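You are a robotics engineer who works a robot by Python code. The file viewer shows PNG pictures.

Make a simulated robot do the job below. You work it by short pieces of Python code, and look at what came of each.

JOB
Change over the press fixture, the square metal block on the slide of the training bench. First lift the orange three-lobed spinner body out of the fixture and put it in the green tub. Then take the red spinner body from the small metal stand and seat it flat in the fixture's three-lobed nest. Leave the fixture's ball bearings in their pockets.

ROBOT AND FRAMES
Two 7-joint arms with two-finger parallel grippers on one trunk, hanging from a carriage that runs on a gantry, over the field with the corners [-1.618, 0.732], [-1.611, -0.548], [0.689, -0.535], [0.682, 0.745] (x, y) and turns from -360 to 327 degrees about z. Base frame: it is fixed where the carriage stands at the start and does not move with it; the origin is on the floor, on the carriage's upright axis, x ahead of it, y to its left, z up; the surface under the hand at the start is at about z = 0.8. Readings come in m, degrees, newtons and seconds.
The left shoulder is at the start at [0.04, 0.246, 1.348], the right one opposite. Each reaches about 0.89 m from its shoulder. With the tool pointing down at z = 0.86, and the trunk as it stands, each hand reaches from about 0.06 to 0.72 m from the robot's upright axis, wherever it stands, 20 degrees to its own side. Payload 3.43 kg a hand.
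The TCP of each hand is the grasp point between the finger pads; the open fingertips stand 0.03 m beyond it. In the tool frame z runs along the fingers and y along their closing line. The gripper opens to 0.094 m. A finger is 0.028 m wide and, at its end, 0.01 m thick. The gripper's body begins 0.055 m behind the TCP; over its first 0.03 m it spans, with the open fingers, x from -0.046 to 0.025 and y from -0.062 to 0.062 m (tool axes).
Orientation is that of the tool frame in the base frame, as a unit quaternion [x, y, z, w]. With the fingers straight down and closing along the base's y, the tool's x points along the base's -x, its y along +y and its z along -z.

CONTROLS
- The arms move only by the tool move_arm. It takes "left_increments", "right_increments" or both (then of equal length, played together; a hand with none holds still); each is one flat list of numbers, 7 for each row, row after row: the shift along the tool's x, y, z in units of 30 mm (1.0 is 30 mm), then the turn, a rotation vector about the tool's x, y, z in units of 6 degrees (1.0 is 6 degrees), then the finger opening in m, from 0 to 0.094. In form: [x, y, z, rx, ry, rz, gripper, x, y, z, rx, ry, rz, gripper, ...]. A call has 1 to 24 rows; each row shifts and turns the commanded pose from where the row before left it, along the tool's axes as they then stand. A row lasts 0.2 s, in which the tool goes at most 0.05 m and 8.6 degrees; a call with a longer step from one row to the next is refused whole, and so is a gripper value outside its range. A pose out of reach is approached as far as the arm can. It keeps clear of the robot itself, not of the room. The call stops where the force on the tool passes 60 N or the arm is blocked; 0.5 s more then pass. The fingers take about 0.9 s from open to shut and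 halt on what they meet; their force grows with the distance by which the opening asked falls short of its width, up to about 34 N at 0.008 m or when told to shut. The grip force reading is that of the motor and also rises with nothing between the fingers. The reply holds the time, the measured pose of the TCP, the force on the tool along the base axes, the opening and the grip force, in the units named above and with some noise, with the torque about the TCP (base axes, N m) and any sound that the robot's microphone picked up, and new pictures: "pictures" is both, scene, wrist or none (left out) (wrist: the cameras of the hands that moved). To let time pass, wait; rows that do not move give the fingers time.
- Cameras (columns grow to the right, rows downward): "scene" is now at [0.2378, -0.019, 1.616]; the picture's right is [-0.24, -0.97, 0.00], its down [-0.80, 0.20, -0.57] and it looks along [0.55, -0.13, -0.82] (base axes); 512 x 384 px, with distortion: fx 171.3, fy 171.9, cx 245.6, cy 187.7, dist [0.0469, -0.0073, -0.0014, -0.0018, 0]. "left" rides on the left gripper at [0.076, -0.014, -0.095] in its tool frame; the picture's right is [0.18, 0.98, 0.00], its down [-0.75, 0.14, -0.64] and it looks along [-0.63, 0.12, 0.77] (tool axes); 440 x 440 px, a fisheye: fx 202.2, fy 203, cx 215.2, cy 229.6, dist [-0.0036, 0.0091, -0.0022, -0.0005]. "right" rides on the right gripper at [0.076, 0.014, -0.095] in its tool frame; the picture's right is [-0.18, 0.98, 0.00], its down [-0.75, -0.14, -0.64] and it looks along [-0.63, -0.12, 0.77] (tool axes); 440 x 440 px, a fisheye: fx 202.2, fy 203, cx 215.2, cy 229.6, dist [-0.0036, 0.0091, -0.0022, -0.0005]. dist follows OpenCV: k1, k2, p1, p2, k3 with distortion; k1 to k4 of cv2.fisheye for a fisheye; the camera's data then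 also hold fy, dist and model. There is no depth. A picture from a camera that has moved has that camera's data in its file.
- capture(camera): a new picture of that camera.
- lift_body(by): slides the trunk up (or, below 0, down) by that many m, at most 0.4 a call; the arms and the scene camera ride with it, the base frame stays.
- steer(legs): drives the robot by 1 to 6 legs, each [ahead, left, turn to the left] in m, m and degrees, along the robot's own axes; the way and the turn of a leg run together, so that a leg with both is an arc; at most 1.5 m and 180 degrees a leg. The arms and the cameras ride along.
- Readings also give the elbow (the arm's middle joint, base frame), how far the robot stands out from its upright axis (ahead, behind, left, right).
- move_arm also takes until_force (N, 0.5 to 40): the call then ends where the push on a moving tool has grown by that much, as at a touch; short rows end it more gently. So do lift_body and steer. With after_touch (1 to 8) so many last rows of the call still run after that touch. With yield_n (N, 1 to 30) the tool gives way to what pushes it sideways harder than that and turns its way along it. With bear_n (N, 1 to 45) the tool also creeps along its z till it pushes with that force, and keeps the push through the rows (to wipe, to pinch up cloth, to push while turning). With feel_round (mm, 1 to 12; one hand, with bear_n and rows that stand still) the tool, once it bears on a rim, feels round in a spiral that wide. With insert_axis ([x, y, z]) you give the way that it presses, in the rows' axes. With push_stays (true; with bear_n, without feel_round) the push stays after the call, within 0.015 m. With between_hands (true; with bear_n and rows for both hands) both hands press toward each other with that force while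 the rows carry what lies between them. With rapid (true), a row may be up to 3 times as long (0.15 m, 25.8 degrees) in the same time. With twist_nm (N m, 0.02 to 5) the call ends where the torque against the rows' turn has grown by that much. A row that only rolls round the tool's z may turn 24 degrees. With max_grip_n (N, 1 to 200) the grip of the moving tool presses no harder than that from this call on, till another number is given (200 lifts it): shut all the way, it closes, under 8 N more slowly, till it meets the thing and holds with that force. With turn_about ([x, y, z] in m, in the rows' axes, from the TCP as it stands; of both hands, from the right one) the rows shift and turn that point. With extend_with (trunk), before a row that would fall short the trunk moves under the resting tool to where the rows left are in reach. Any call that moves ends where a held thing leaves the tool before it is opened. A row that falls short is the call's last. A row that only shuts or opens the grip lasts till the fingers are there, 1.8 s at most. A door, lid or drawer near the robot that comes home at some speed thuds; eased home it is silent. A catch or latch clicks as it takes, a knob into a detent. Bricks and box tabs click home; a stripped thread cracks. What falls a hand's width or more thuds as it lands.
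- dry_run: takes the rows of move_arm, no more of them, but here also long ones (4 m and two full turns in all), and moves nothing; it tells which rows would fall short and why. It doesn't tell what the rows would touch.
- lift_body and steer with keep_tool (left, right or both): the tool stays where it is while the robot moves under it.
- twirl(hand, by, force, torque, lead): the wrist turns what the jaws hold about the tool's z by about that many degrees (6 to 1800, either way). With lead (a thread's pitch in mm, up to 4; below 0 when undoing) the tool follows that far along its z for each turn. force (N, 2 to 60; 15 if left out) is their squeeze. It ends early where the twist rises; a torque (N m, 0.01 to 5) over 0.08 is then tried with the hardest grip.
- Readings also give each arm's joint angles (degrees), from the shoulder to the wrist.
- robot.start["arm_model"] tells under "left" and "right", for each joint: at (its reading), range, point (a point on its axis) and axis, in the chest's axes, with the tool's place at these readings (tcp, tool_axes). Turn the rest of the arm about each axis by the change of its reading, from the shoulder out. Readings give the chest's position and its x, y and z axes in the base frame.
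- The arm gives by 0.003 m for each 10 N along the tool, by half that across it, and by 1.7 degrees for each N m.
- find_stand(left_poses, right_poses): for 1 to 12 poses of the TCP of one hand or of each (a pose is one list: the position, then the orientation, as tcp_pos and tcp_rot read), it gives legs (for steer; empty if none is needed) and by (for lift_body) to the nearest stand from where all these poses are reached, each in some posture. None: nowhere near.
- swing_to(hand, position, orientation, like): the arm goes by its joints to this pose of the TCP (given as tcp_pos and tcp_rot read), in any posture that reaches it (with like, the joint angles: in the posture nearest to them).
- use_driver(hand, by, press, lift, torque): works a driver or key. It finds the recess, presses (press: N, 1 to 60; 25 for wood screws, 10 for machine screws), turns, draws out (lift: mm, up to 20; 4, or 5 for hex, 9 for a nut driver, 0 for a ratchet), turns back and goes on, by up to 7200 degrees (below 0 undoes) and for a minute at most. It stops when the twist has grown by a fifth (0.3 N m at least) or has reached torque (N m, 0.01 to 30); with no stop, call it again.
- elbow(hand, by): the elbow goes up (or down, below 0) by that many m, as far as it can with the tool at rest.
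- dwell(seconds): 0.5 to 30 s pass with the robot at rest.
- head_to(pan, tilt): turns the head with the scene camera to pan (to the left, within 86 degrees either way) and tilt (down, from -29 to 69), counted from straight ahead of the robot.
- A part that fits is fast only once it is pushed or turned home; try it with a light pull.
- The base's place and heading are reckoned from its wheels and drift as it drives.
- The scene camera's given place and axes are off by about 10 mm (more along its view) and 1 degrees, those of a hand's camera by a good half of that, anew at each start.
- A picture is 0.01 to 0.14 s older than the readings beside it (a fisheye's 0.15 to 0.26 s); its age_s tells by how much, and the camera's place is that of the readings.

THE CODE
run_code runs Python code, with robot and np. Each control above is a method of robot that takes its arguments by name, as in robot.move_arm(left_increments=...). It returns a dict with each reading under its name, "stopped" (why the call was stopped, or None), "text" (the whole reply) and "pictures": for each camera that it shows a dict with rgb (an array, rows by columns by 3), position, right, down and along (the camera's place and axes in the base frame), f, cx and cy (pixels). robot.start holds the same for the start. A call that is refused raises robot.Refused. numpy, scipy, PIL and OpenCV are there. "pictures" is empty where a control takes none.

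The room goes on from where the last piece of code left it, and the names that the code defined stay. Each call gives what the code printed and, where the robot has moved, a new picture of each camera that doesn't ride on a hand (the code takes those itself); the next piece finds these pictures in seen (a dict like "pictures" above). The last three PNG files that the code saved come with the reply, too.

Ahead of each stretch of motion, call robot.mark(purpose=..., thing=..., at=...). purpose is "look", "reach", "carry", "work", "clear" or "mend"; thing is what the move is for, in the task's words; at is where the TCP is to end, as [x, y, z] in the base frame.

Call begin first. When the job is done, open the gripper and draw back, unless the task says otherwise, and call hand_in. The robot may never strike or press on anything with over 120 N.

Request:
begin()

```text
The code runs in /workdir/runs/start0.
time_s: 0.0
left_tcp_pos: [0.4282, 0.3448, 1.2515]
left_tcp_rot: [-0.001, 1.0, 0.0, 0.0]
left_ft_force: [0.6, 0.5, -0.2]
left_wrist_torque: [-0.02, 0.0, -0.03]
left_gripper_width: 0.0939
left_grip_force: 0.0
left_joint angles: [-27.0, 131.4, 36.2, 113.6, -75.4, 33.5, 140.5]
left_elbow: [0.1699, 0.4875, 1.5534]
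right_tcp_pos: [0.3625, -0.5426, 1.1886]
right_tcp_rot: [0.0, 1.0, 0.001, 0.0]
right_ft_force: [0.1, -0.1, 0.3]
right_wrist_torque: [0.0, 0.0, 0.01]
right_gripper_width: 0.0941
right_grip_force: 0.0
right_joint angles: [-0.7, 115.4, -3.5, 106.6, -78.3, 23.0, 108.4]
right_elbow: [0.0725, -0.5534, 1.4925]
trunk travel left (down, up): [-0.501, 0.28]
robot x, y, heading: [-0.0039, 0.0007, -0.1]
stands out: [0.483, 0.094, 0.572, 0.629]
chest position: [0.0005, -0.0004, 1.3485]
chest axes: [[1.0, 0.0, 0.0], [0.0, 1.0, 0.0], [0.0, 0.0, 1.0]]
head pan, tilt: [-13.7, 55.5]
at 0 s; pictures: scene
```

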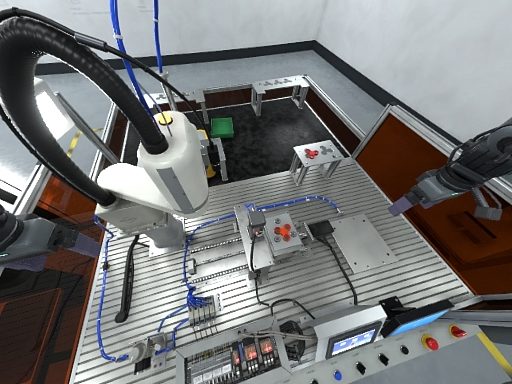

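```python
from PIL import Image
import cv2
print(robot.start.keys())
s=robot.capture(camera="scene")
print(s['text'])
p=s['pictures']['scene']
print({k:v for k,v in p.items() if k!='rgb'})
def save(p,name,box=None,sc=1):
    im=Image.fromarray(p['rgb'] if isinstance(p,dict) else p)
    if box: im=im.crop(box)
    im=im.resize((int(im.width*sc),int(im.height*sc)),Image.LANCZOS)
    im.save(name)
save(p,'a.png',(170,90,400,300),5)
S0=p
l=robot.capture(camera="left")['pictures']['left']
r=robot.capture(camera="right")['pictures']['right']
save(l,'l.png',None,2);save(r,'r.png',None,2)
print(robot.start['arm_model'])
```

```text
dict_keys(['stopped', 'text', 'time_s', 'left_tcp_pos', 'left_tcp_rot', 'left_ft_force', 'left_wrist_torque', 'left_gripper_width', 'left_grip_force', 'left_joint angles', 'left_elbow', 'right_tcp_pos', 'right_tcp_rot', 'right_ft_force', 'right_wrist_torque', 'right_gripper_width', 'right_grip_force', 'right_joint angles', 'right_elbow', 'trunk travel left (down, up)', 'robot x, y, heading', 'stands out', 'chest position', 'chest axes', 'head pan, tilt', 'pictures', 'arm_model'])
taken
{'position': array([ 0.2378, -0.019 ,  1.616 ]), 'right': array([-0.2376, -0.9714,  0.    ]), 'down': array([-0.8004,  0.1958, -0.5665]), 'along': array([ 0.5503, -0.1346, -0.824 ]), 'f': 171.3, 'cx': 245.6, 'cy': 187.7, 'fy': 171.9, 'dist': array([ 0.0469, -0.0073, -0.0014, -0.0018,  0.    ]), 'model': 'radial', 'age_s': 0.094}
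{'left': {'at': [-26.99, 131.44, 36.22, 113.63, -75.4, 33.48, 140.55], 'range': [[-66.0, 170.0], [-23.0, 147.0], [-147.0, 147.0], [2.0, 144.0], [-84.0, 84.0], [-115.0, 115.0], [-172.0, 172.0]], 'point': [[0.04, 0.1732, 0.0], [0.04, 0.2462, 0.0], [0.0705, 0.3224, 0.06], [0.1705, 0.4879, 0.2007], [0.3952, 0.3181, 0.1585], [0.4284, 0.3455, 0.0933], [0.4284, 0.3455, 0.0383]], 'axis': [[0.0, -1.0, 0.0], [0.8911, 0.0, -0.4539], [-0.3004, -0.7497, -0.5897], [0.252, 0.5339, -0.8071], [-0.6439, -0.5301, -0.5517], [-0.6356, 0.772, 0.0], [-0.0001, 0.0, 1.0]], 'slides': [False, False, False, False, False, False, False], 'tcp': [0.4285, 0.3455, -0.0967], 'tool_axes': [[-1.0, -0.0002, -0.0001], [-0.0002, 1.0, 0.0], [0.0001, 0.0, -1.0]]}, 'right': {'at': [-0.7, 115.35, -3.45, 106.59, -78.34, 23.02, 108.35], 'range': [[-66.0, 170.0], [-23.0, 147.0], [-147.0, 147.0], [2.0, 144.0], [-84.0, 84.0], [-115.0, 115.0], [-172.0, 172.0]], 'point': [[0.04, -0.1732, 0.0], [0.04, -0.2462, 0.0], [0.0405, -0.338, 0.0435], [0.073, -0.5532, 0.143], [0.3522, -0.5144, 0.1026], [0.3618, -0.5435, 0.0306], [0.3618, -0.5435, -0.0244]], 'axis': [[0.0, -1.0, 0.0], [-0.9999, 0.0, 0.0122], [0.0052, -0.9037, 0.4282], [0.0712, 0.4274, 0.9012], [0.2898, -0.8734, 0.3913], [0.9491, 0.3148, -0.0001], [0.0, -0.0003, -1.0]], 'slides': [False, False, False, False, False, False, False], 'tcp': [0.3618, -0.5435, -0.1594], 'tool_axes': [[-1.0, 0.0001, 0.0], [0.0001, 1.0, -0.0003], [0.0, -0.0003, -1.0]]}}
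at 0 s; pictures: a.png, l.png, r.png
```

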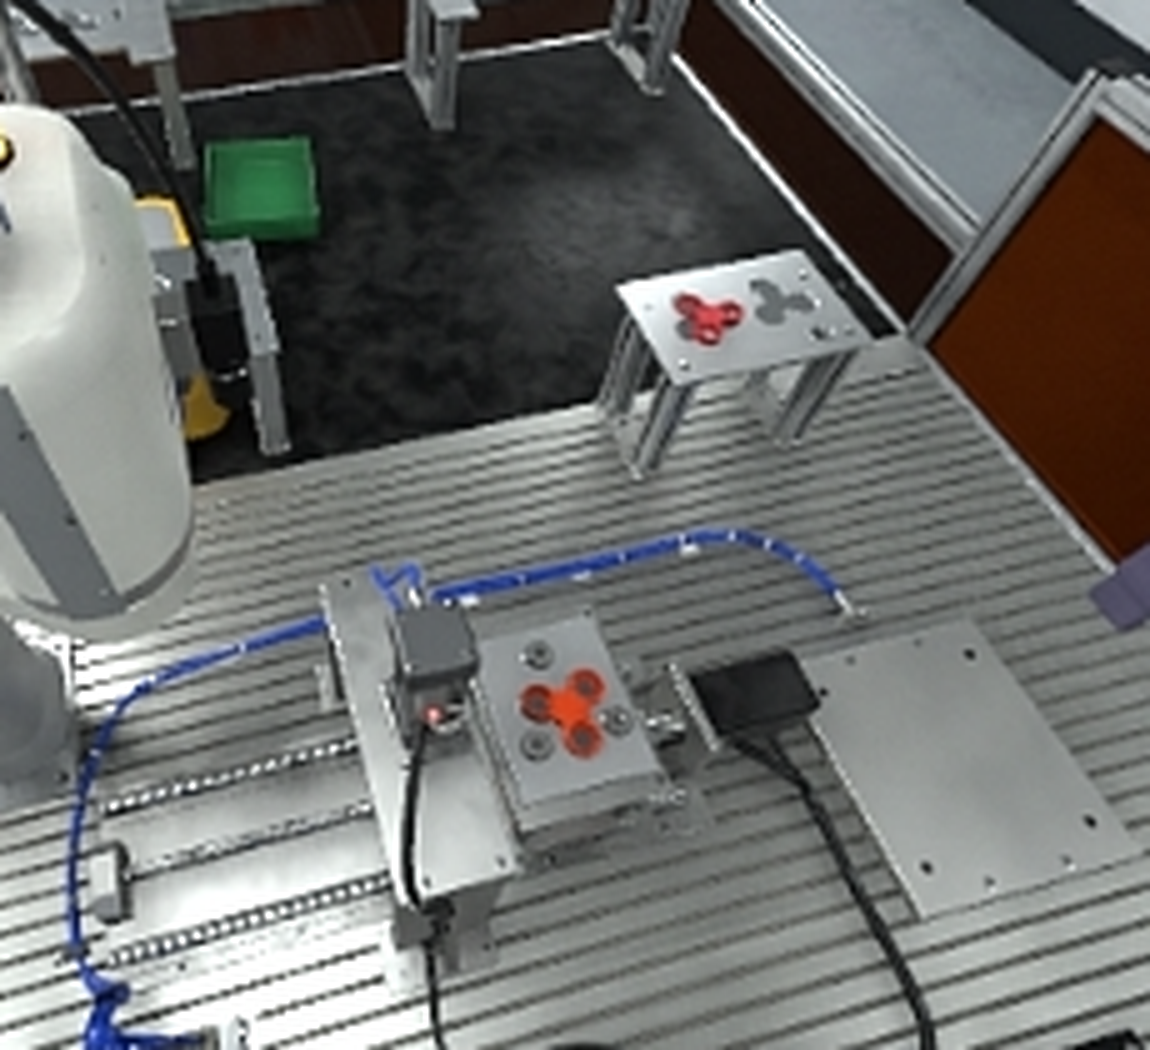

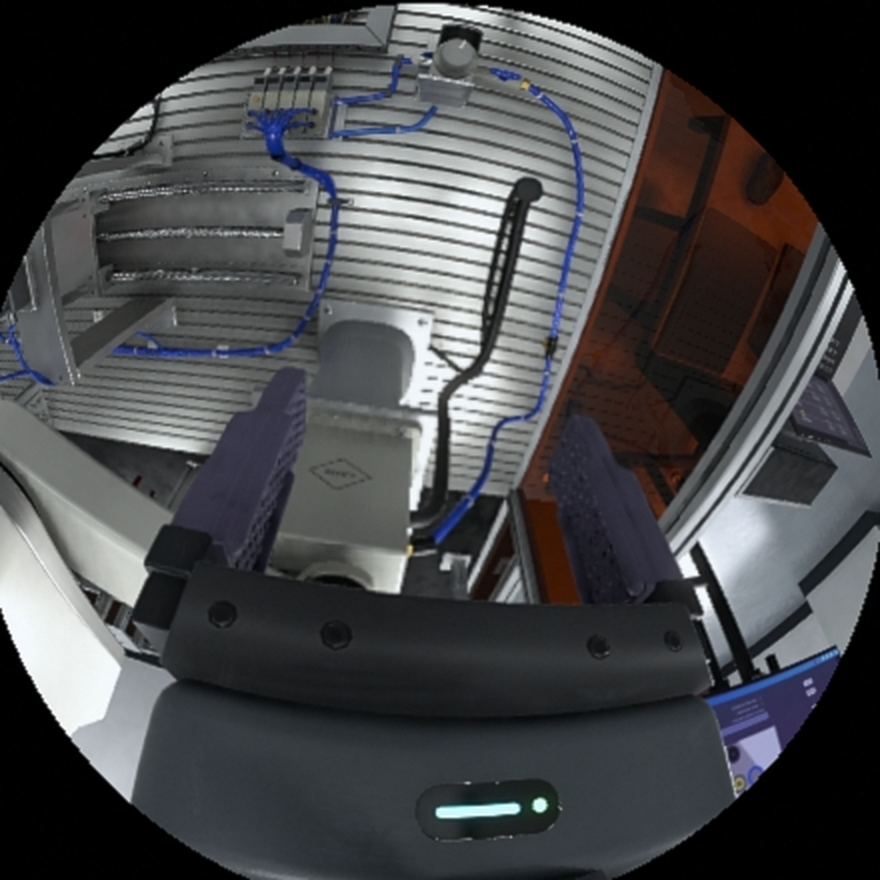

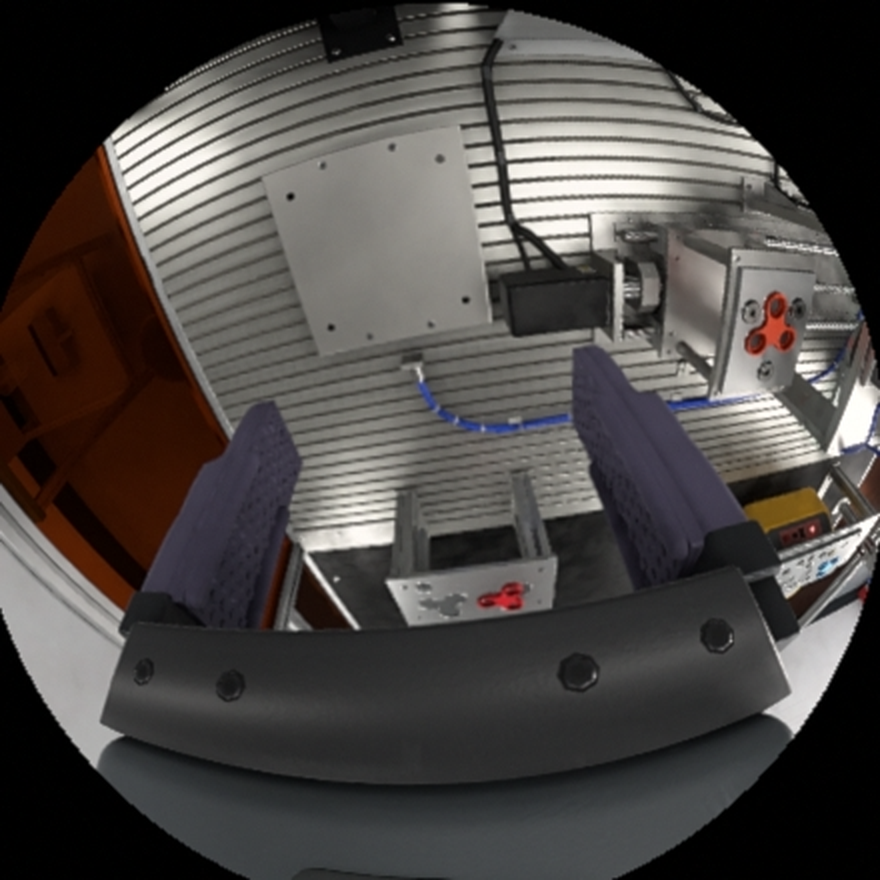

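```python
from scipy.spatial.transform import Rotation as Rot
def Kof(p): return np.array([[p['f'],0,p['cx']],[0,p.get('fy',p['f']),p['cy']],[0,0,1.]])
def Rof(p): return np.stack([p['right'],p['down'],p['along']],1)
def ray(p,uv):
    uv=np.array(uv,float).reshape(-1,1,2)
    if p['model']=='radial': n=cv2.undistortPoints(uv,Kof(p),np.array(p['dist']))
    else: n=cv2.fisheye.undistortPoints(uv,Kof(p),np.array(p['dist']))
    n=n.reshape(-1,2); d=np.c_[n,np.ones(len(n))]@Rof(p).T
    d/=np.linalg.norm(d,axis=1)[:,None]
    return d if len(d)>1 else d[0]
def proj(p,X):
    X=np.array(X,float).reshape(-1,3); c=(X-p['position'])@Rof(p)
    if p['model']=='radial':
        u,_=cv2.projectPoints(c,np.zeros(3),np.zeros(3),Kof(p),np.array(p['dist'])); u=u.reshape(-1,2)
    else:
        rr=np.hypot(c[:,0],c[:,1]); th=np.arctan2(rr,c[:,2]); k=p['dist']
        td=th*(1+k[0]*th**2+k[1]*th**4+k[2]*th**6+k[3]*th**8)
        u=np.c_[p['f']*td*c[:,0]/rr+p['cx'],p['fy']*td*c[:,1]/rr+p['cy']]
    return u if len(u)>1 else u[0]
def onz(p,uv,z):
    d=ray(p,uv); t=(z-p['position'][2])/d[...,2]
    return p['position']+d*np.array(t)[...,None]
def tri(obs):
    A=np.zeros((3,3));b=np.zeros(3)
    for p,uv in obs:
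        d=ray(p,uv);M=np.eye(3)-np.outer(d,d);A+=M;b+=M@p['position']
    X=np.linalg.solve(A,b)
    return X,[np.round(proj(p,X)-uv,1) for p,uv in obs]
np.set_printoptions(precision=4,suppress=True)
R0=r;L0=l
print({k:v for k,v in r.items() if k!='rgb'})
print('orange',tri([(S0,(170+568/5,90+710/5)),(R0,(771/2,328/2))]))
print('red',tri([(S0,(170+708/5,90+317/5)),(R0,(503/2,598/2))]))
print('plate hole',tri([(S0,(170+970/5,90+654/5)),(R0,(331/2,327/2))]))
print('plate hole',tri([(S0,(170+1090/5,90+821/5)),(R0,(290/2,196/2))]))
print('plate hole',tri([(S0,(170+926/5,90+867/5)),(R0,(440/2,158/2))]))
print('tub',onz(S0,(170+262/5,90+190/5),0.8))
save(R0,'a.png',(320,90,440,240),7)
save(R0,'b.png',(180,230,300,330),8)
save(S0,'c.png',(230,190,330,290),10)
```

```text
{'position': array([ 0.2846, -0.5272,  1.2842]), 'right': array([0.184 , 0.9829, 0.0011]), 'down': array([ 0.7537, -0.1418,  0.6417]), 'along': array([ 0.6309, -0.1171, -0.767 ]), 'f': 202.2, 'cx': 215.2, 'cy': 229.6, 'fy': 203.0, 'dist': array([-0.0036,  0.0091, -0.0022, -0.0005]), 'model': 'fisheye', 'age_s': 0.21}
orange (array([ 0.4282, -0.2138,  0.9847]), [array([-0. , -0.1]), array([-0. , -0.1])])
red (array([ 0.7969, -0.5132,  0.9826]), [array([ 0.8, -1.6]), array([ 1.2, -2.8])])
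plate hole (array([ 0.4465, -0.689 ,  0.7916]), [array([0.1, 0.2]), array([0.1, 0.4])])
plate hole (array([ 0.2741, -0.685 ,  0.8028]), [array([1.7, 1.7]), array([1.6, 2.8])])
plate hole (array([ 0.2726, -0.512 ,  0.819 ]), [array([1.2, 1.6]), array([1. , 2.8])])
tub [ 1.3509 -0.1121  0.8   ]
at 0 s; pictures: a.png, b.png, c.png
```

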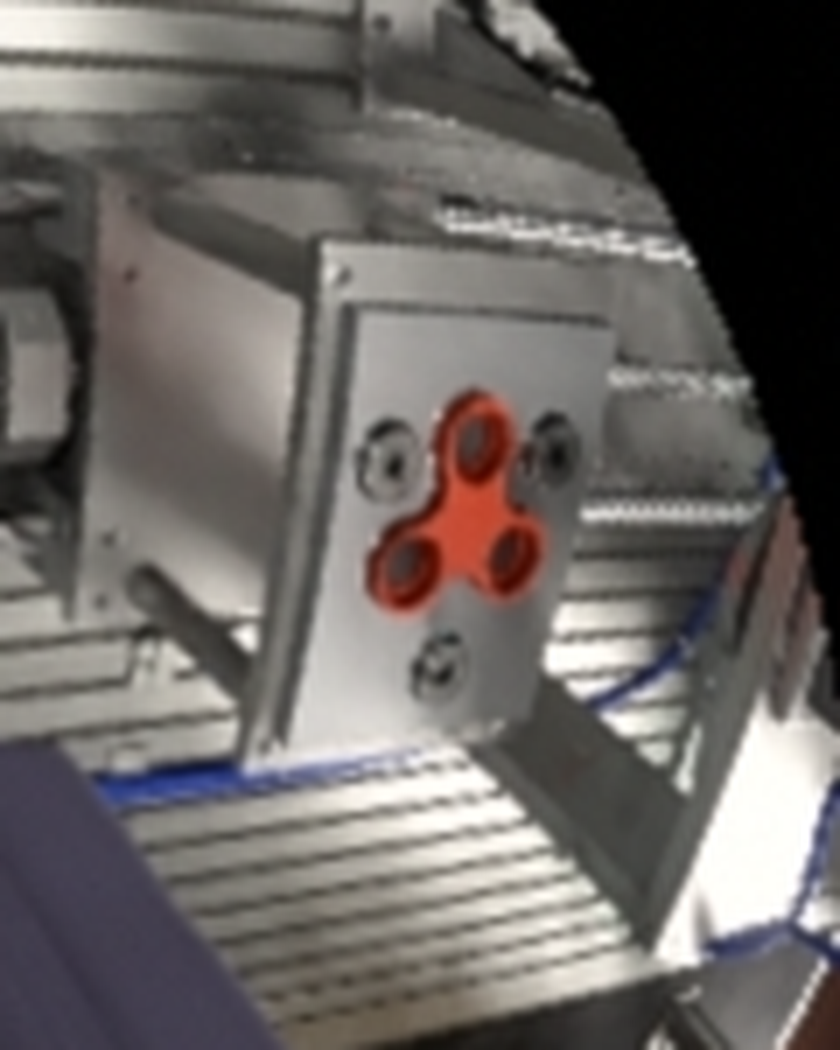

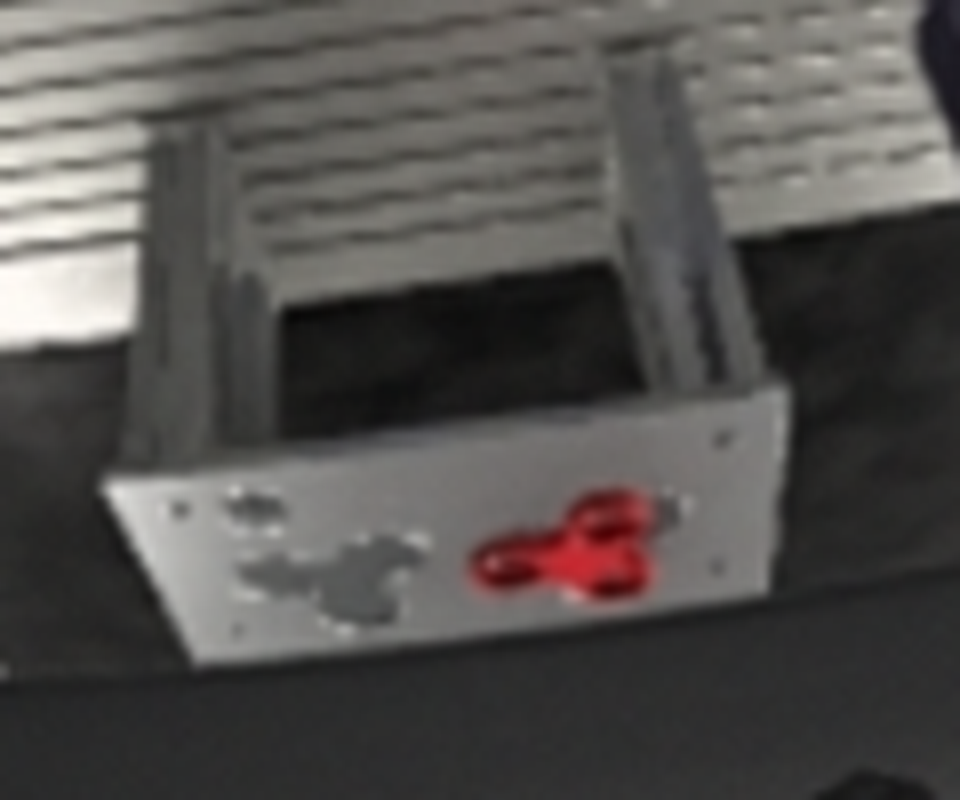

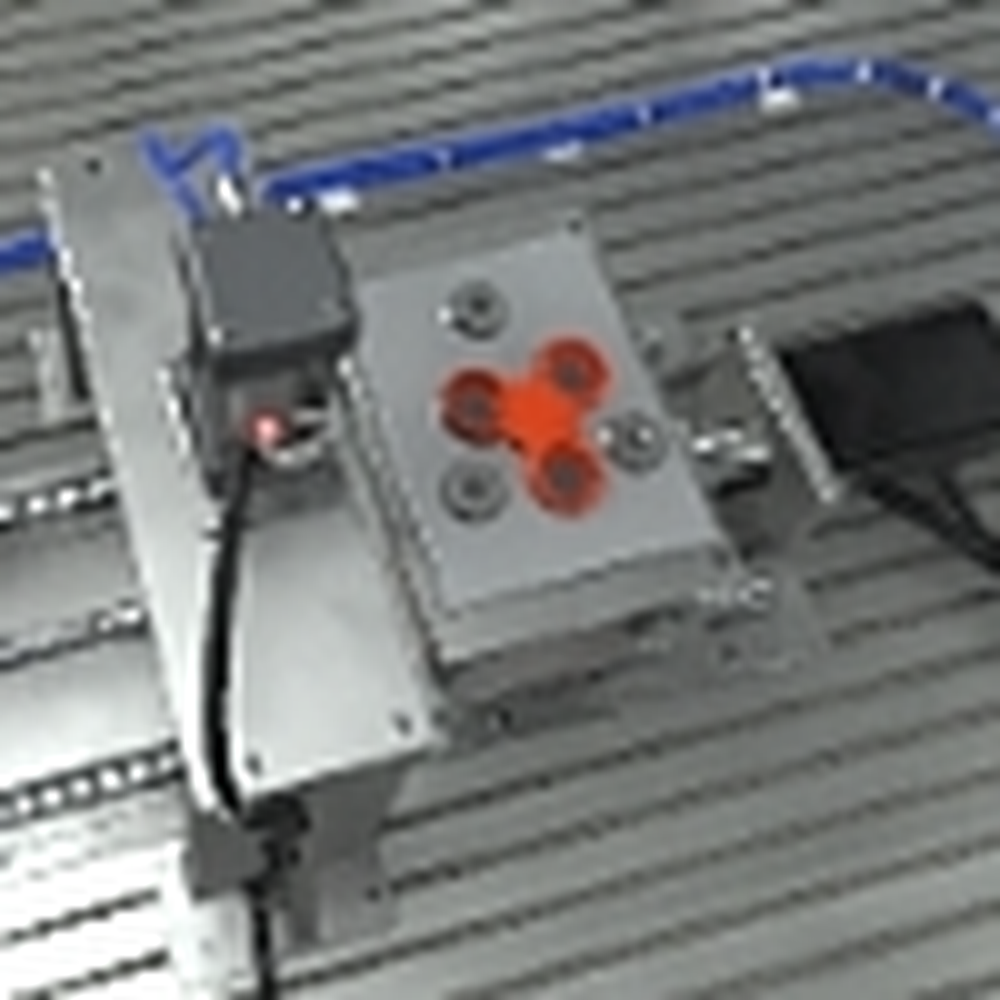

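```python
def cap(cam,n=6):
    ps=[robot.capture(camera=cam)['pictures'][cam] for i in range(n)]
    p=dict(ps[-1]); p['rgb']=np.clip(np.mean([q['rgb'].astype(float) for q in ps],0)+.5,0,255).astype(np.uint8)
    for k in ['position','right','down','along']: p[k]=np.mean([q[k] for q in ps],0)
    return p
S0=cap('scene');R0=cap('right');L0=cap('left')
save(S0,'a.png',None,3)
save(S0,'b.png',(130,60,330,220),6)
def rect(p,z,c,half,res=0.0005):
    # top view: up=+x, left=+y
    n=int(2*half/res); g=(np.arange(n)+.5)*res
    X=c[0]+half-g[:,None]+0*g[None,:]; Y=c[1]+half-g[None,:]+0*g[:,None]
    u=proj(p,np.c_[X.ravel(),Y.ravel(),np.full(n*n,z)]).reshape(n,n,2).astype(np.float32)
    return cv2.remap(p['rgb'],u[...,0],u[...,1],cv2.INTER_CUBIC)
save(np.hstack([rect(S0,.985,(.428,-.214),.15),rect(R0,.985,(.428,-.214),.15)]),'c.png')
```

```text
at 0 s; pictures: a.png, b.png, c.png
```

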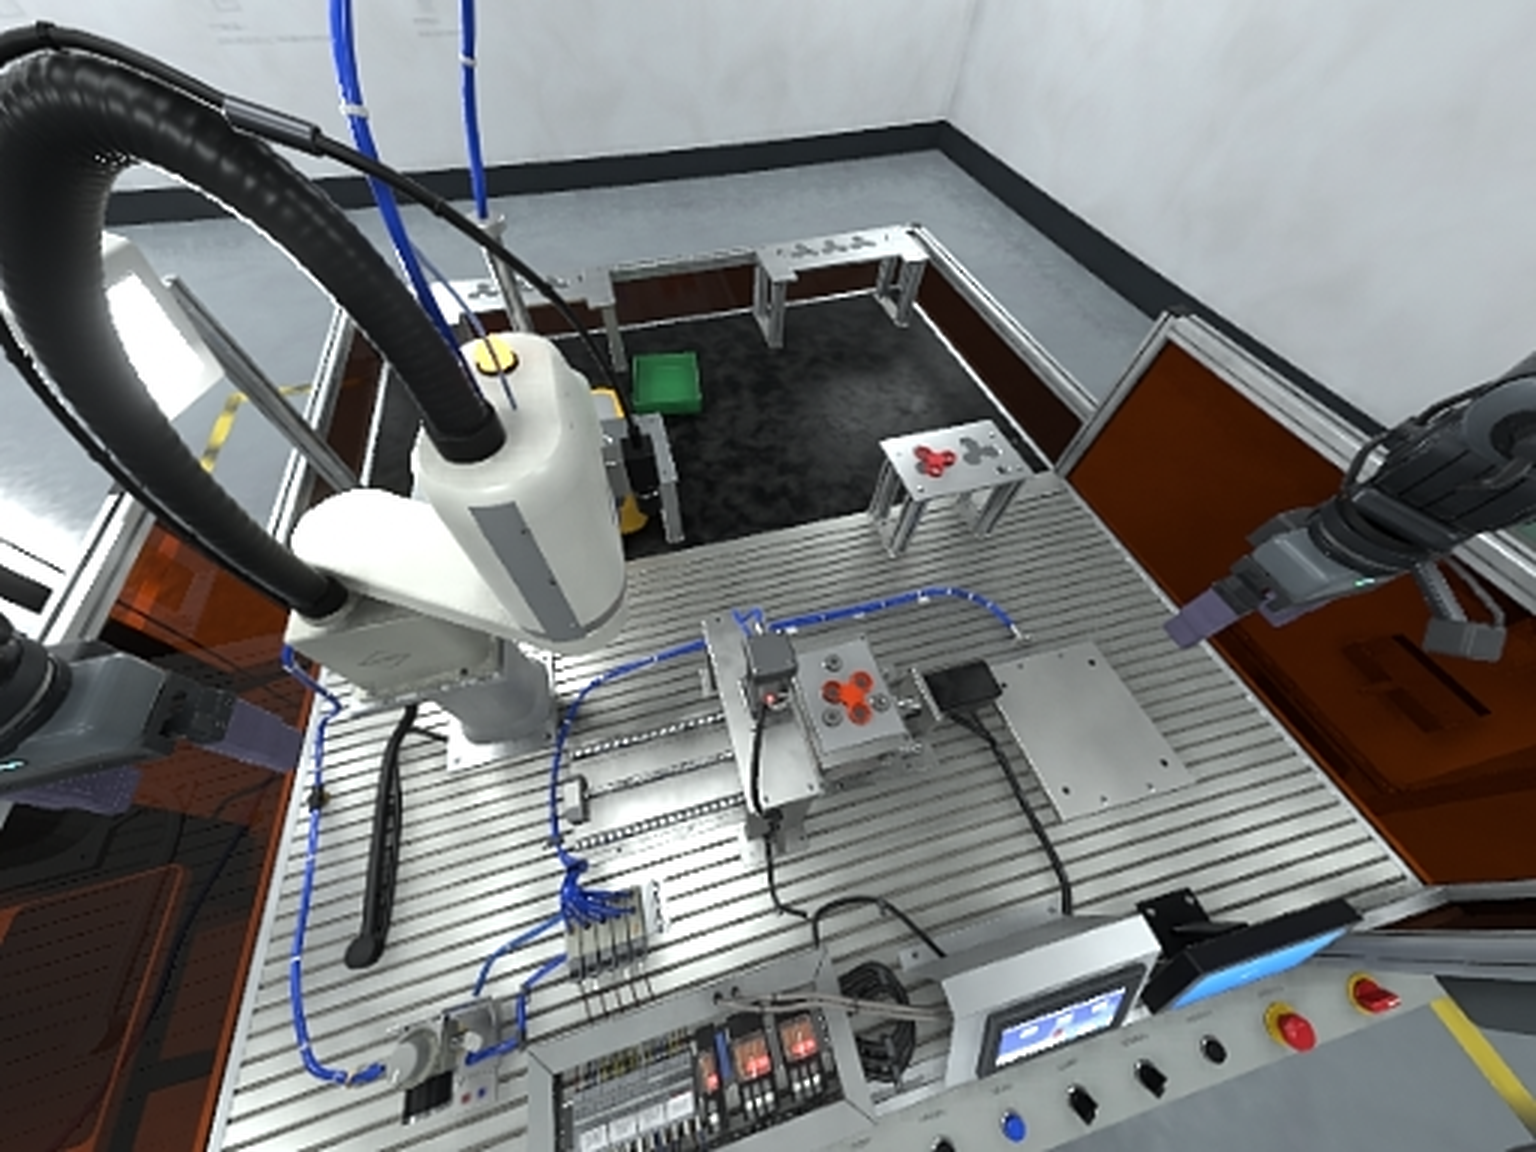

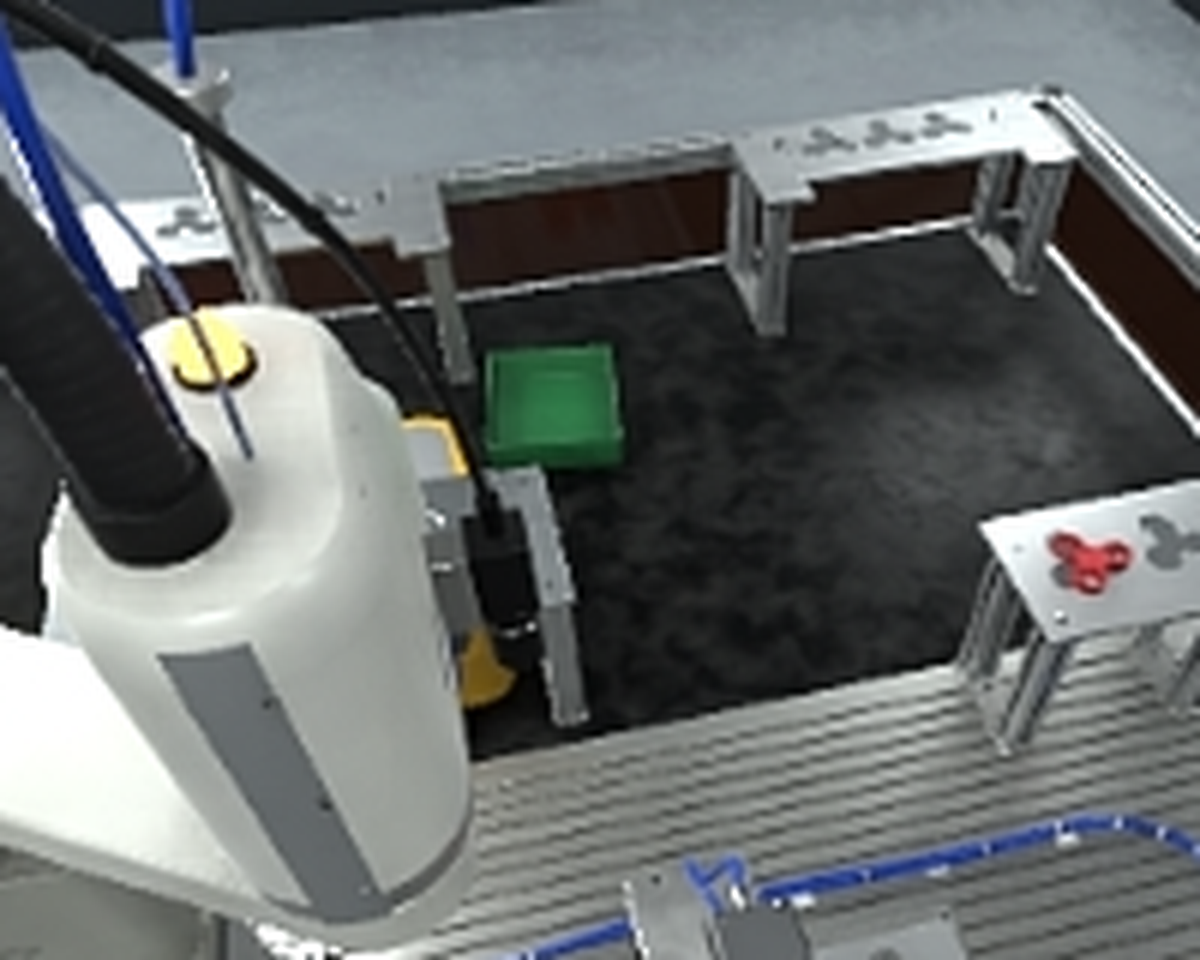

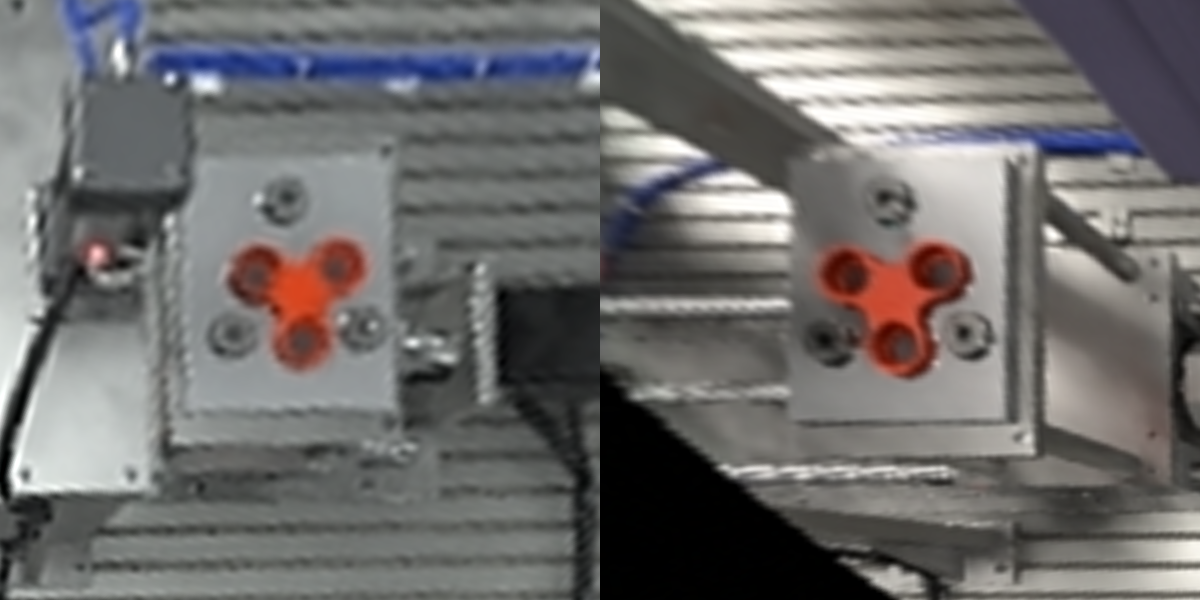

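```python
save(R0,'a.png',(360,110,440,290),6)
save(L0,'b.png',(0,60,120,240),6)
save(S0,'c.png',(220,195,310,295),10)
print(L0['position'])
```

```text
[0.3538 0.3321 1.3474]
at 0 s; pictures: a.png, b.png, c.png
```

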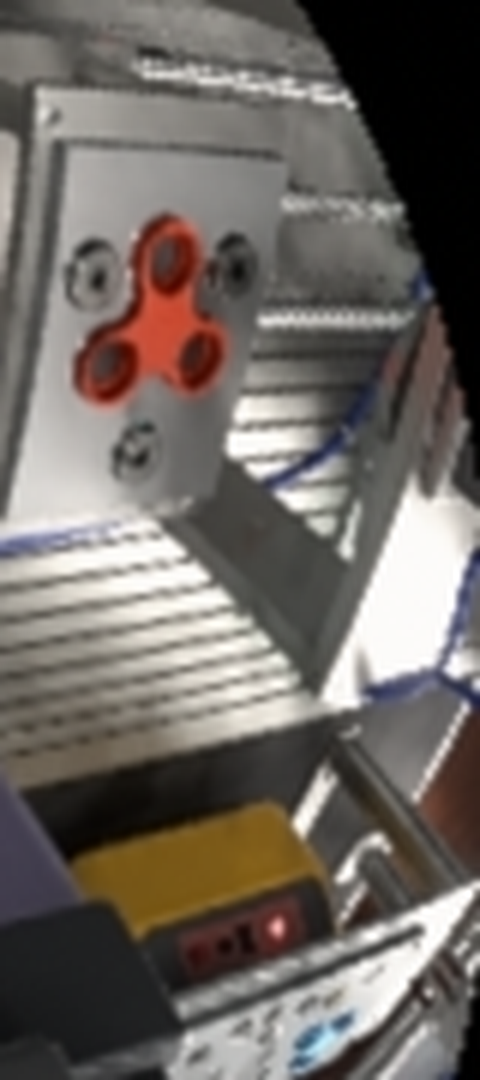

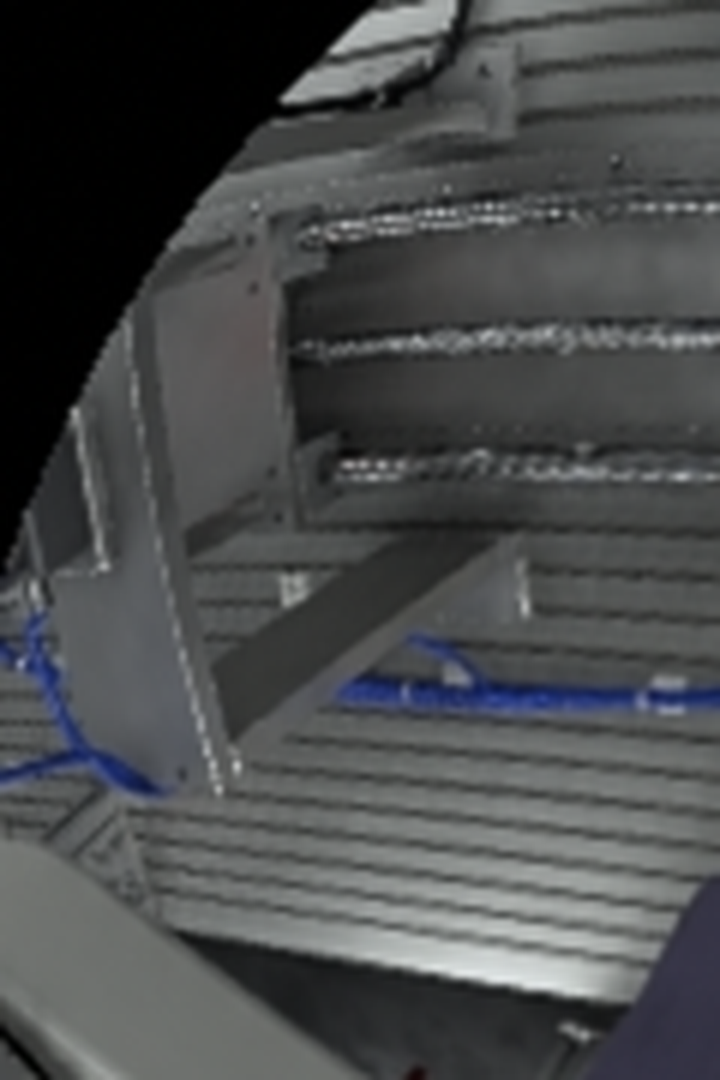

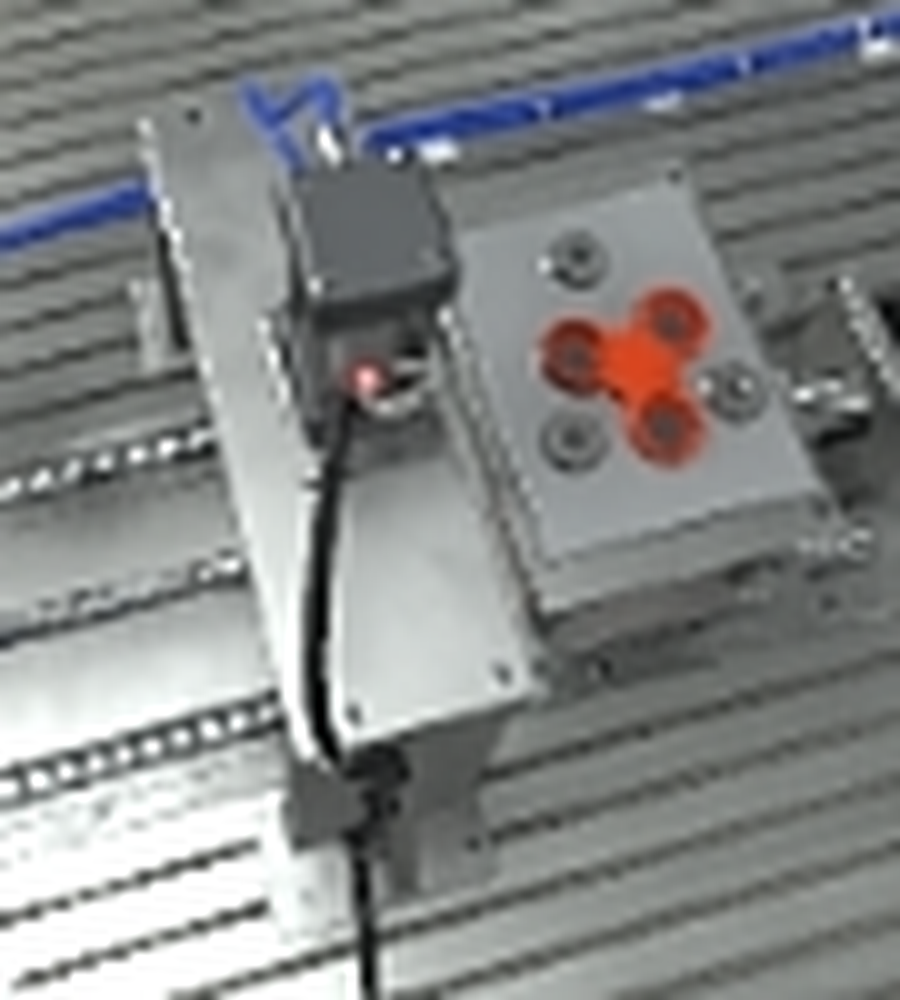

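```python
X,e=tri([(S0,(220+14.0,195+10.0)),(L0,(220/6,60+797/6))]);print('bridge far left',X,e)
print(tri([(S0,(220+19.3,195+11.7)),(L0,(183/6,60+773/6))]))
zb=X[2]
print('near right',onz(S0,(220+54,195+69),zb),'near left',onz(S0,(220+31,195+76),zb))
for z in [1.12,1.15,1.18,1.2]: print(z,onz(S0,[(220+45,195+27),(220+31,195+30),(220+41,195+16)],z))
print('cyl base',onz(S0,[(220+31,195+44),(220+26.5,195+32)],zb))
print('tub',onz(S0,[(130+487/6,60+350/6),(130+612/6,60+345/6),(130+622/6,60+438/6),(130+487/6,60+445/6)],.85), onz(S0,[(130+622/6,60+467/6)],.8))
print('stand',onz(S0,[(880/3,440/3),(990/3,420/3),(1033/3,474/3),(915/3,500/3)],.975))
print('stand foot',onz(S0,[(893/3,556/3),(870/3,520/3)],.8))
print('post foot',onz(S0,(130+570/6,60+722/6),.8))
for z in [1.0,1.05,1.1,1.15,1.2]: print(z,onz(S0,[(130+558/6,60+603/6),(130+540/6,60+467/6)],z))
print('scara')
for z in [1.15,1.2,1.25,1.3,1.35,1.4,1.45]: print(z,onz(S0,[(570/3,640/3),(627/3,580/3),(495/3,355/3),(465/3,450/3),(590/3,380/3)],z).round(3).tolist())
print(robot.find_stand(right_poses=[[1.33,-0.11,0.9,0,1,0,0]]))
```

```text
bridge far left [ 0.5716 -0.0509  1.0291] [array([-0.7, -2.2]), array([-0.1, -3.8])]
(array([ 0.5602, -0.0693,  1.0298]), [array([-0.8, -2.5]), array([-0.1, -4.2])])
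near right [ 0.3244 -0.133   1.0291] near left [ 0.3225 -0.0571  1.0291]
1.12 [[ 0.4304 -0.1278  1.12  ]
 [ 0.4313 -0.0833  1.12  ]
 [ 0.4693 -0.1266  1.12  ]]
1.15 [[ 0.4188 -0.1212  1.15  ]
 [ 0.4196 -0.0795  1.15  ]
 [ 0.4553 -0.1201  1.15  ]]
1.18 [[ 0.4071 -0.1146  1.18  ]
 [ 0.4079 -0.0756  1.18  ]
 [ 0.4413 -0.1136  1.18  ]]
1.2 [[ 0.3994 -0.1103  1.2   ]
 [ 0.4001 -0.073   1.2   ]
 [ 0.432  -0.1092  1.2   ]]
cyl base [[ 0.4179 -0.0823  1.0291]
 [ 0.4633 -0.0775  1.0291]]
tub [[ 1.4121 -0.0445  0.85  ]
 [ 1.3872 -0.1963  0.85  ]
 [ 1.2115 -0.1727  0.85  ]
 [ 1.2348 -0.0208  0.85  ]] [ 1.2231 -0.1721  0.8   ]
stand [[ 0.8645 -0.4376  0.975 ]
 [ 0.8639 -0.6525  0.975 ]
 [ 0.7232 -0.6537  0.975 ]
 [ 0.7179 -0.4381  0.975 ]]
stand foot [[ 0.7268 -0.4506  0.8   ]
 [ 0.8213 -0.4414  0.8   ]]
post foot [ 0.8633 -0.0459  0.8   ]
1.0 [[ 0.8313 -0.0507  1.    ]
 [ 0.9987 -0.0627  1.    ]]
1.05 [[ 0.7831 -0.0481  1.05  ]
 [ 0.9369 -0.0592  1.05  ]]
1.1 [[ 0.7349 -0.0455  1.1   ]
 [ 0.8752 -0.0556  1.1   ]]
1.15 [[ 0.6868 -0.043   1.15  ]
 [ 0.8134 -0.0521  1.15  ]]
1.2 [[ 0.6386 -0.0404  1.2   ]
 [ 0.7517 -0.0485  1.2   ]]
scara
1.15 [[0.499, 0.087, 1.15], [0.556, 0.025, 1.15], [0.996, 0.164, 1.15], [0.799, 0.199, 1.15], [0.907, 0.034, 1.15]]
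1.2 [[0.471, 0.076, 1.2], [0.522, 0.02, 1.2], [0.915, 0.145, 1.2], [0.739, 0.175, 1.2], [0.835, 0.028, 1.2]]
1.25 [[0.443, 0.065, 1.25], [0.487, 0.015, 1.25], [0.833, 0.125, 1.25], [0.679, 0.152, 1.25], [0.764, 0.022, 1.25]]
1.3 [[0.415, 0.053, 1.3], [0.453, 0.011, 1.3], [0.752, 0.105, 1.3], [0.619, 0.129, 1.3], [0.692, 0.017, 1.3]]
1.35 [[0.387, 0.042, 1.35], [0.419, 0.006, 1.35], [0.671, 0.086, 1.35], [0.558, 0.105, 1.35], [0.62, 0.011, 1.35]]
1.4 [[0.359, 0.03, 1.4], [0.385, 0.001, 1.4], [0.589, 0.066, 1.4], [0.498, 0.082, 1.4], [0.548, 0.005, 1.4]]
1.45 [[0.331, 0.019, 1.45], [0.351, -0.003, 1.45], [0.508, 0.046, 1.45], [0.438, 0.059, 1.45], [0.476, -0.0, 1.45]]
{'stopped': None, 'text': 'legs: [[0.6869, -0.2253, 0.0], [0.0, 0.0, 60.0]]\nby: 0.0', 'legs': [[0.6869, -0.2253, 0.0], [0.0, 0.0, 60.0]], 'by': 0.0, 'pictures': {}}
at 0 s; pictures: scene
```

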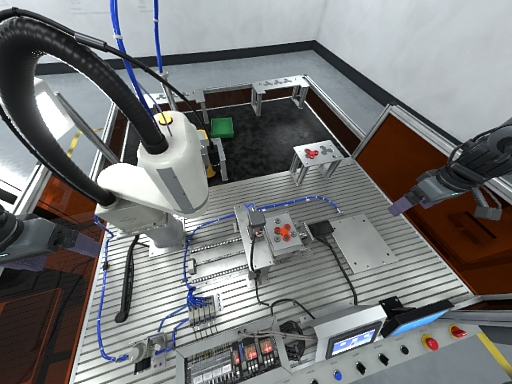

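```python
def vert(p,foot,top,z0=.8):
    F=onz(p,foot,z0); d=ray(p,top); t=(F[:2]-p['position'][:2])@d[:2]/(d[:2]@d[:2]); return F,p['position']+t*d
print('panel',vert(S0,(1060/3,475/3),(1172/3,315/3)))
print('panel near foot',onz(S0,(1422/3,888/3),.8))
print('far corner',vert(S0,(900/3,290/3),(915/3,228/3)))
print('wall',onz(S0,[(940/3,150/3),(1370/3,440/3)],0))
print('label',tri([(S0,(385/3,658/3)),(L0,(340/2,473/2))]))
print('hose base',tri([(S0,(325/3,607/3)),(L0,(335/2,590/2))]))
print('monitor foot',onz(S0,(1170/3,905/3),.8))
for z in [1.0,1.1,1.2,1.3]: print(z,onz(S0,[(1145/3,995/3),(1350/3,903/3),(945/3,985/3),(1140/3,917/3)],z).round(3).tolist())
for uv in [(50,100),(150,100),(300,220),(400,340),(60,330),(200,510),(340,0),(465,0),(490,225),(230,110),(440,205),(630,410)]:
    d=ray(S0,np.array(uv)/3); print(uv,[(S0['position']+d*(x-S0['position'][0])/d[0]).round(2).tolist() for x in (0.45,0.5,0.6,0.75)])
```

```text
panel (array([ 0.839 , -0.8799,  0.8   ]), array([ 0.8462, -0.8748,  1.1462]))
panel near foot [ 0.0772 -0.8928  0.8   ]
far corner (array([ 1.6139, -0.8525,  0.8   ]), array([ 1.6158, -0.8494,  0.9611]))
wall [[ 4.7716 -2.7906  0.    ]
 [ 1.2852 -3.089   0.    ]]
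label (array([0.5662, 0.2959, 1.1019]), [array([-2.6, -3.6]), array([-1.5, -8.4])])
hose base (array([0.5754, 0.304 , 1.1994]), [array([-6.2, -4.2]), array([ -5.2, -12.6])])
monitor foot [ 0.1305 -0.5693  0.8   ]
1.0 [[0.105, -0.365, 1.0], [0.121, -0.601, 1.0], [0.15, -0.194, 1.0], [0.155, -0.4, 1.0]]
1.1 [[0.126, -0.309, 1.1], [0.14, -0.507, 1.1], [0.165, -0.166, 1.1], [0.168, -0.338, 1.1]]
1.2 [[0.148, -0.253, 1.2], [0.159, -0.412, 1.2], [0.179, -0.137, 1.2], [0.182, -0.276, 1.2]]
1.3 [[0.17, -0.197, 1.3], [0.178, -0.318, 1.3], [0.193, -0.109, 1.3], [0.195, -0.214, 1.3]]
(50, 100) [[0.45, 0.11, 1.57], [0.5, 0.14, 1.55], [0.6, 0.2, 1.53], [0.75, 0.29, 1.5]]
(150, 100) [[0.45, 0.09, 1.57], [0.5, 0.11, 1.55], [0.6, 0.16, 1.53], [0.75, 0.24, 1.49]]
(300, 220) [[0.45, 0.07, 1.54], [0.5, 0.09, 1.52], [0.6, 0.13, 1.48], [0.75, 0.2, 1.43]]
(400, 340) [[0.45, 0.06, 1.5], [0.5, 0.08, 1.47], [0.6, 0.12, 1.41], [0.75, 0.18, 1.33]]
(60, 330) [[0.45, 0.16, 1.51], [0.5, 0.2, 1.49], [0.6, 0.28, 1.44], [0.75, 0.41, 1.36]]
(200, 510) [[0.45, 0.18, 1.43], [0.5, 0.23, 1.38], [0.6, 0.32, 1.29], [0.75, 0.46, 1.16]]
(340, 0) [[0.45, 0.03, 1.58], [0.5, 0.04, 1.57], [0.6, 0.07, 1.56], [0.75, 0.1, 1.54]]
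(465, 0) [[0.45, 0.0, 1.58], [0.5, 0.01, 1.57], [0.6, 0.02, 1.56], [0.75, 0.03, 1.53]]
(490, 225) [[0.45, 0.02, 1.53], [0.5, 0.02, 1.51], [0.6, 0.04, 1.47], [0.75, 0.07, 1.41]]
(230, 110) [[0.45, 0.07, 1.56], [0.5, 0.09, 1.55], [0.6, 0.13, 1.53], [0.75, 0.2, 1.49]]
(440, 205) [[0.45, 0.03, 1.54], [0.5, 0.04, 1.52], [0.6, 0.06, 1.48], [0.75, 0.1, 1.43]]
(630, 410) [[0.45, -0.02, 1.45], [0.5, -0.02, 1.41], [0.6, -0.02, 1.33], [0.75, -0.01, 1.21]]
at 0 s; pictures: none, as the robot has not moved
```

```python
def show(o,h='left'):
    for k in ['stopped','time_s',h+'_tcp_pos',h+'_tcp_rot',h+'_ft_force',h+'_wrist_torque',h+'_gripper_width',h+'_grip_force',h+'_joint angles',h+'_elbow','robot x, y, heading','chest position','stands out']:
        print(k,o.get(k))
    for k in o:
        if k not in robot.start: print('*',k,o[k])
robot.mark(purpose="reach",thing="orange spinner body",at=[0.32,-0.175,1.40])
o=robot.lift_body(by=0.15);show(o)
S1=cap('scene',3);L1=cap('left',3)
if not o['stopped']:
    o=robot.steer(legs=[[-0.11,-0.10,0],[0,-0.42,0]]);print(o['text'])
L2=cap('left');save(L2,'a.png',None,2)
```

```text
stopped None
time_s 2.4
left_tcp_pos [0.4281, 0.3451, 1.4018]
left_tcp_rot [-0.001, 1.0, 0.0, 0.0]
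left_ft_force [0.1, -0.1, 0.1]
left_wrist_torque [0.03, 0.04, 0.0]
left_gripper_width 0.0939
left_grip_force 0.1
left_joint angles [-27.0, 131.5, 36.2, 113.6, -75.3, 33.5, 140.6]
left_elbow [0.171, 0.4866, 1.698]
robot x, y, heading [-0.0039, 0.0007, -0.1]
chest position [0.0004, -0.0003, 1.4972]
stands out [0.483, 0.094, 0.572, 0.629]
time_s: 6.2
left_tcp_pos: [0.3182, -0.1734, 1.4013]
left_tcp_rot: [-0.001, 1.0, 0.0, 0.0]
left_ft_force: [0.5, -0.5, -0.7]
left_wrist_torque: [-0.03, 0.02, 0.0]
left_gripper_width: 0.0939
left_grip_force: 0.1
left_joint angles: [-27.0, 131.5, 36.2, 113.6, -75.3, 33.5, 140.6]
left_elbow: [0.0623, -0.0305, 1.6959]
right_tcp_pos: [0.2515, -1.0616, 1.3388]
right_tcp_rot: [0.0, 1.0, 0.001, 0.0]
right_ft_force: [0.5, 0.4, 0.6]
right_wrist_torque: [0.03, 0.02, 0.0]
right_gripper_width: 0.0941
right_grip_force: 0.0
right_joint angles: [-0.6, 115.3, -3.5, 106.6, -78.4, 23.0, 108.3]
right_elbow: [-0.0375, -1.0725, 1.6407]
trunk travel left (down, up): [-0.651, 0.13]
robot x, y, heading: [-0.1114, -0.518, 0.2]
stands out: [0.483, 0.094, 0.572, 0.629]
chest position: [-0.111, -0.5186, 1.4979]
chest axes: [[1.0, 0.0, 0.0], [0.0, 1.0, -0.0001], [0.0, 0.0001, 1.0]]
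head pan, tilt: [-13.7, 55.5]
at 6 s; pictures: scene, a.png
```

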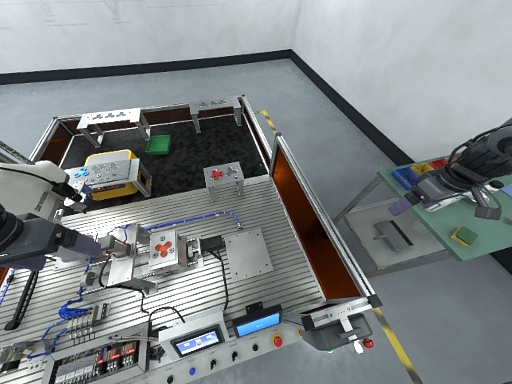

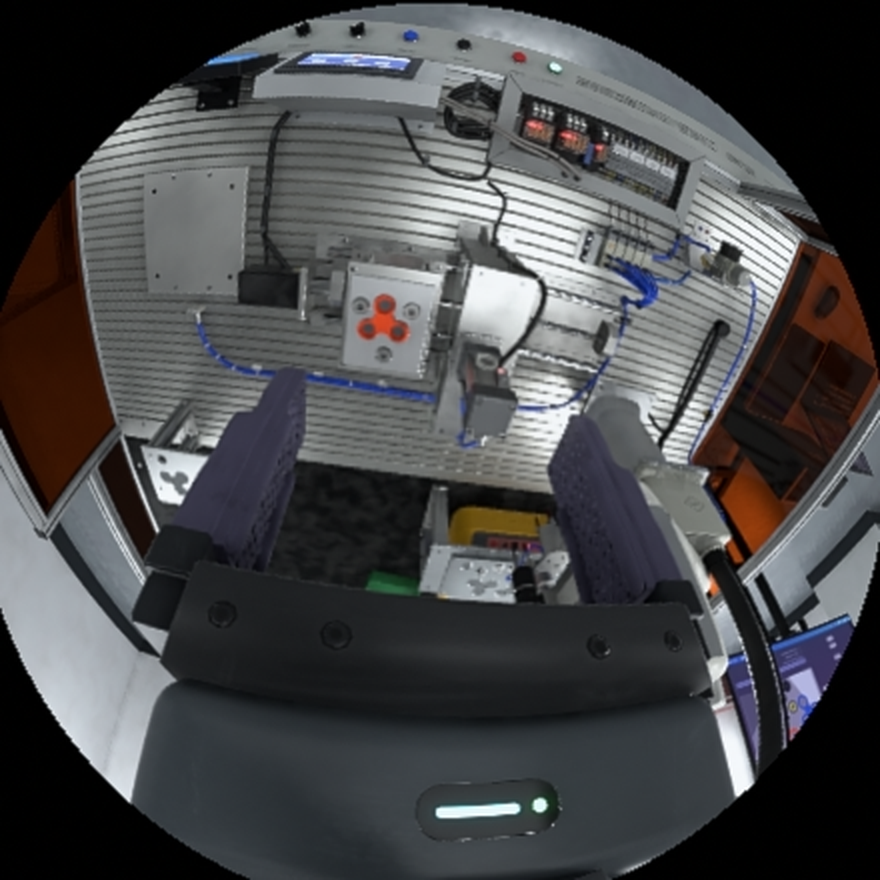

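```python
S2=cap('scene')
save(S2,'a.png',(0,80,300,320),5)
save(L2,'b.png',(150,100,290,240),7)
print(L2['position'],S2['position'])
```

```text
[ 0.2431 -0.1868  1.4968] [ 0.1278 -0.5372  1.7658]
at 6 s; pictures: a.png, b.png
```

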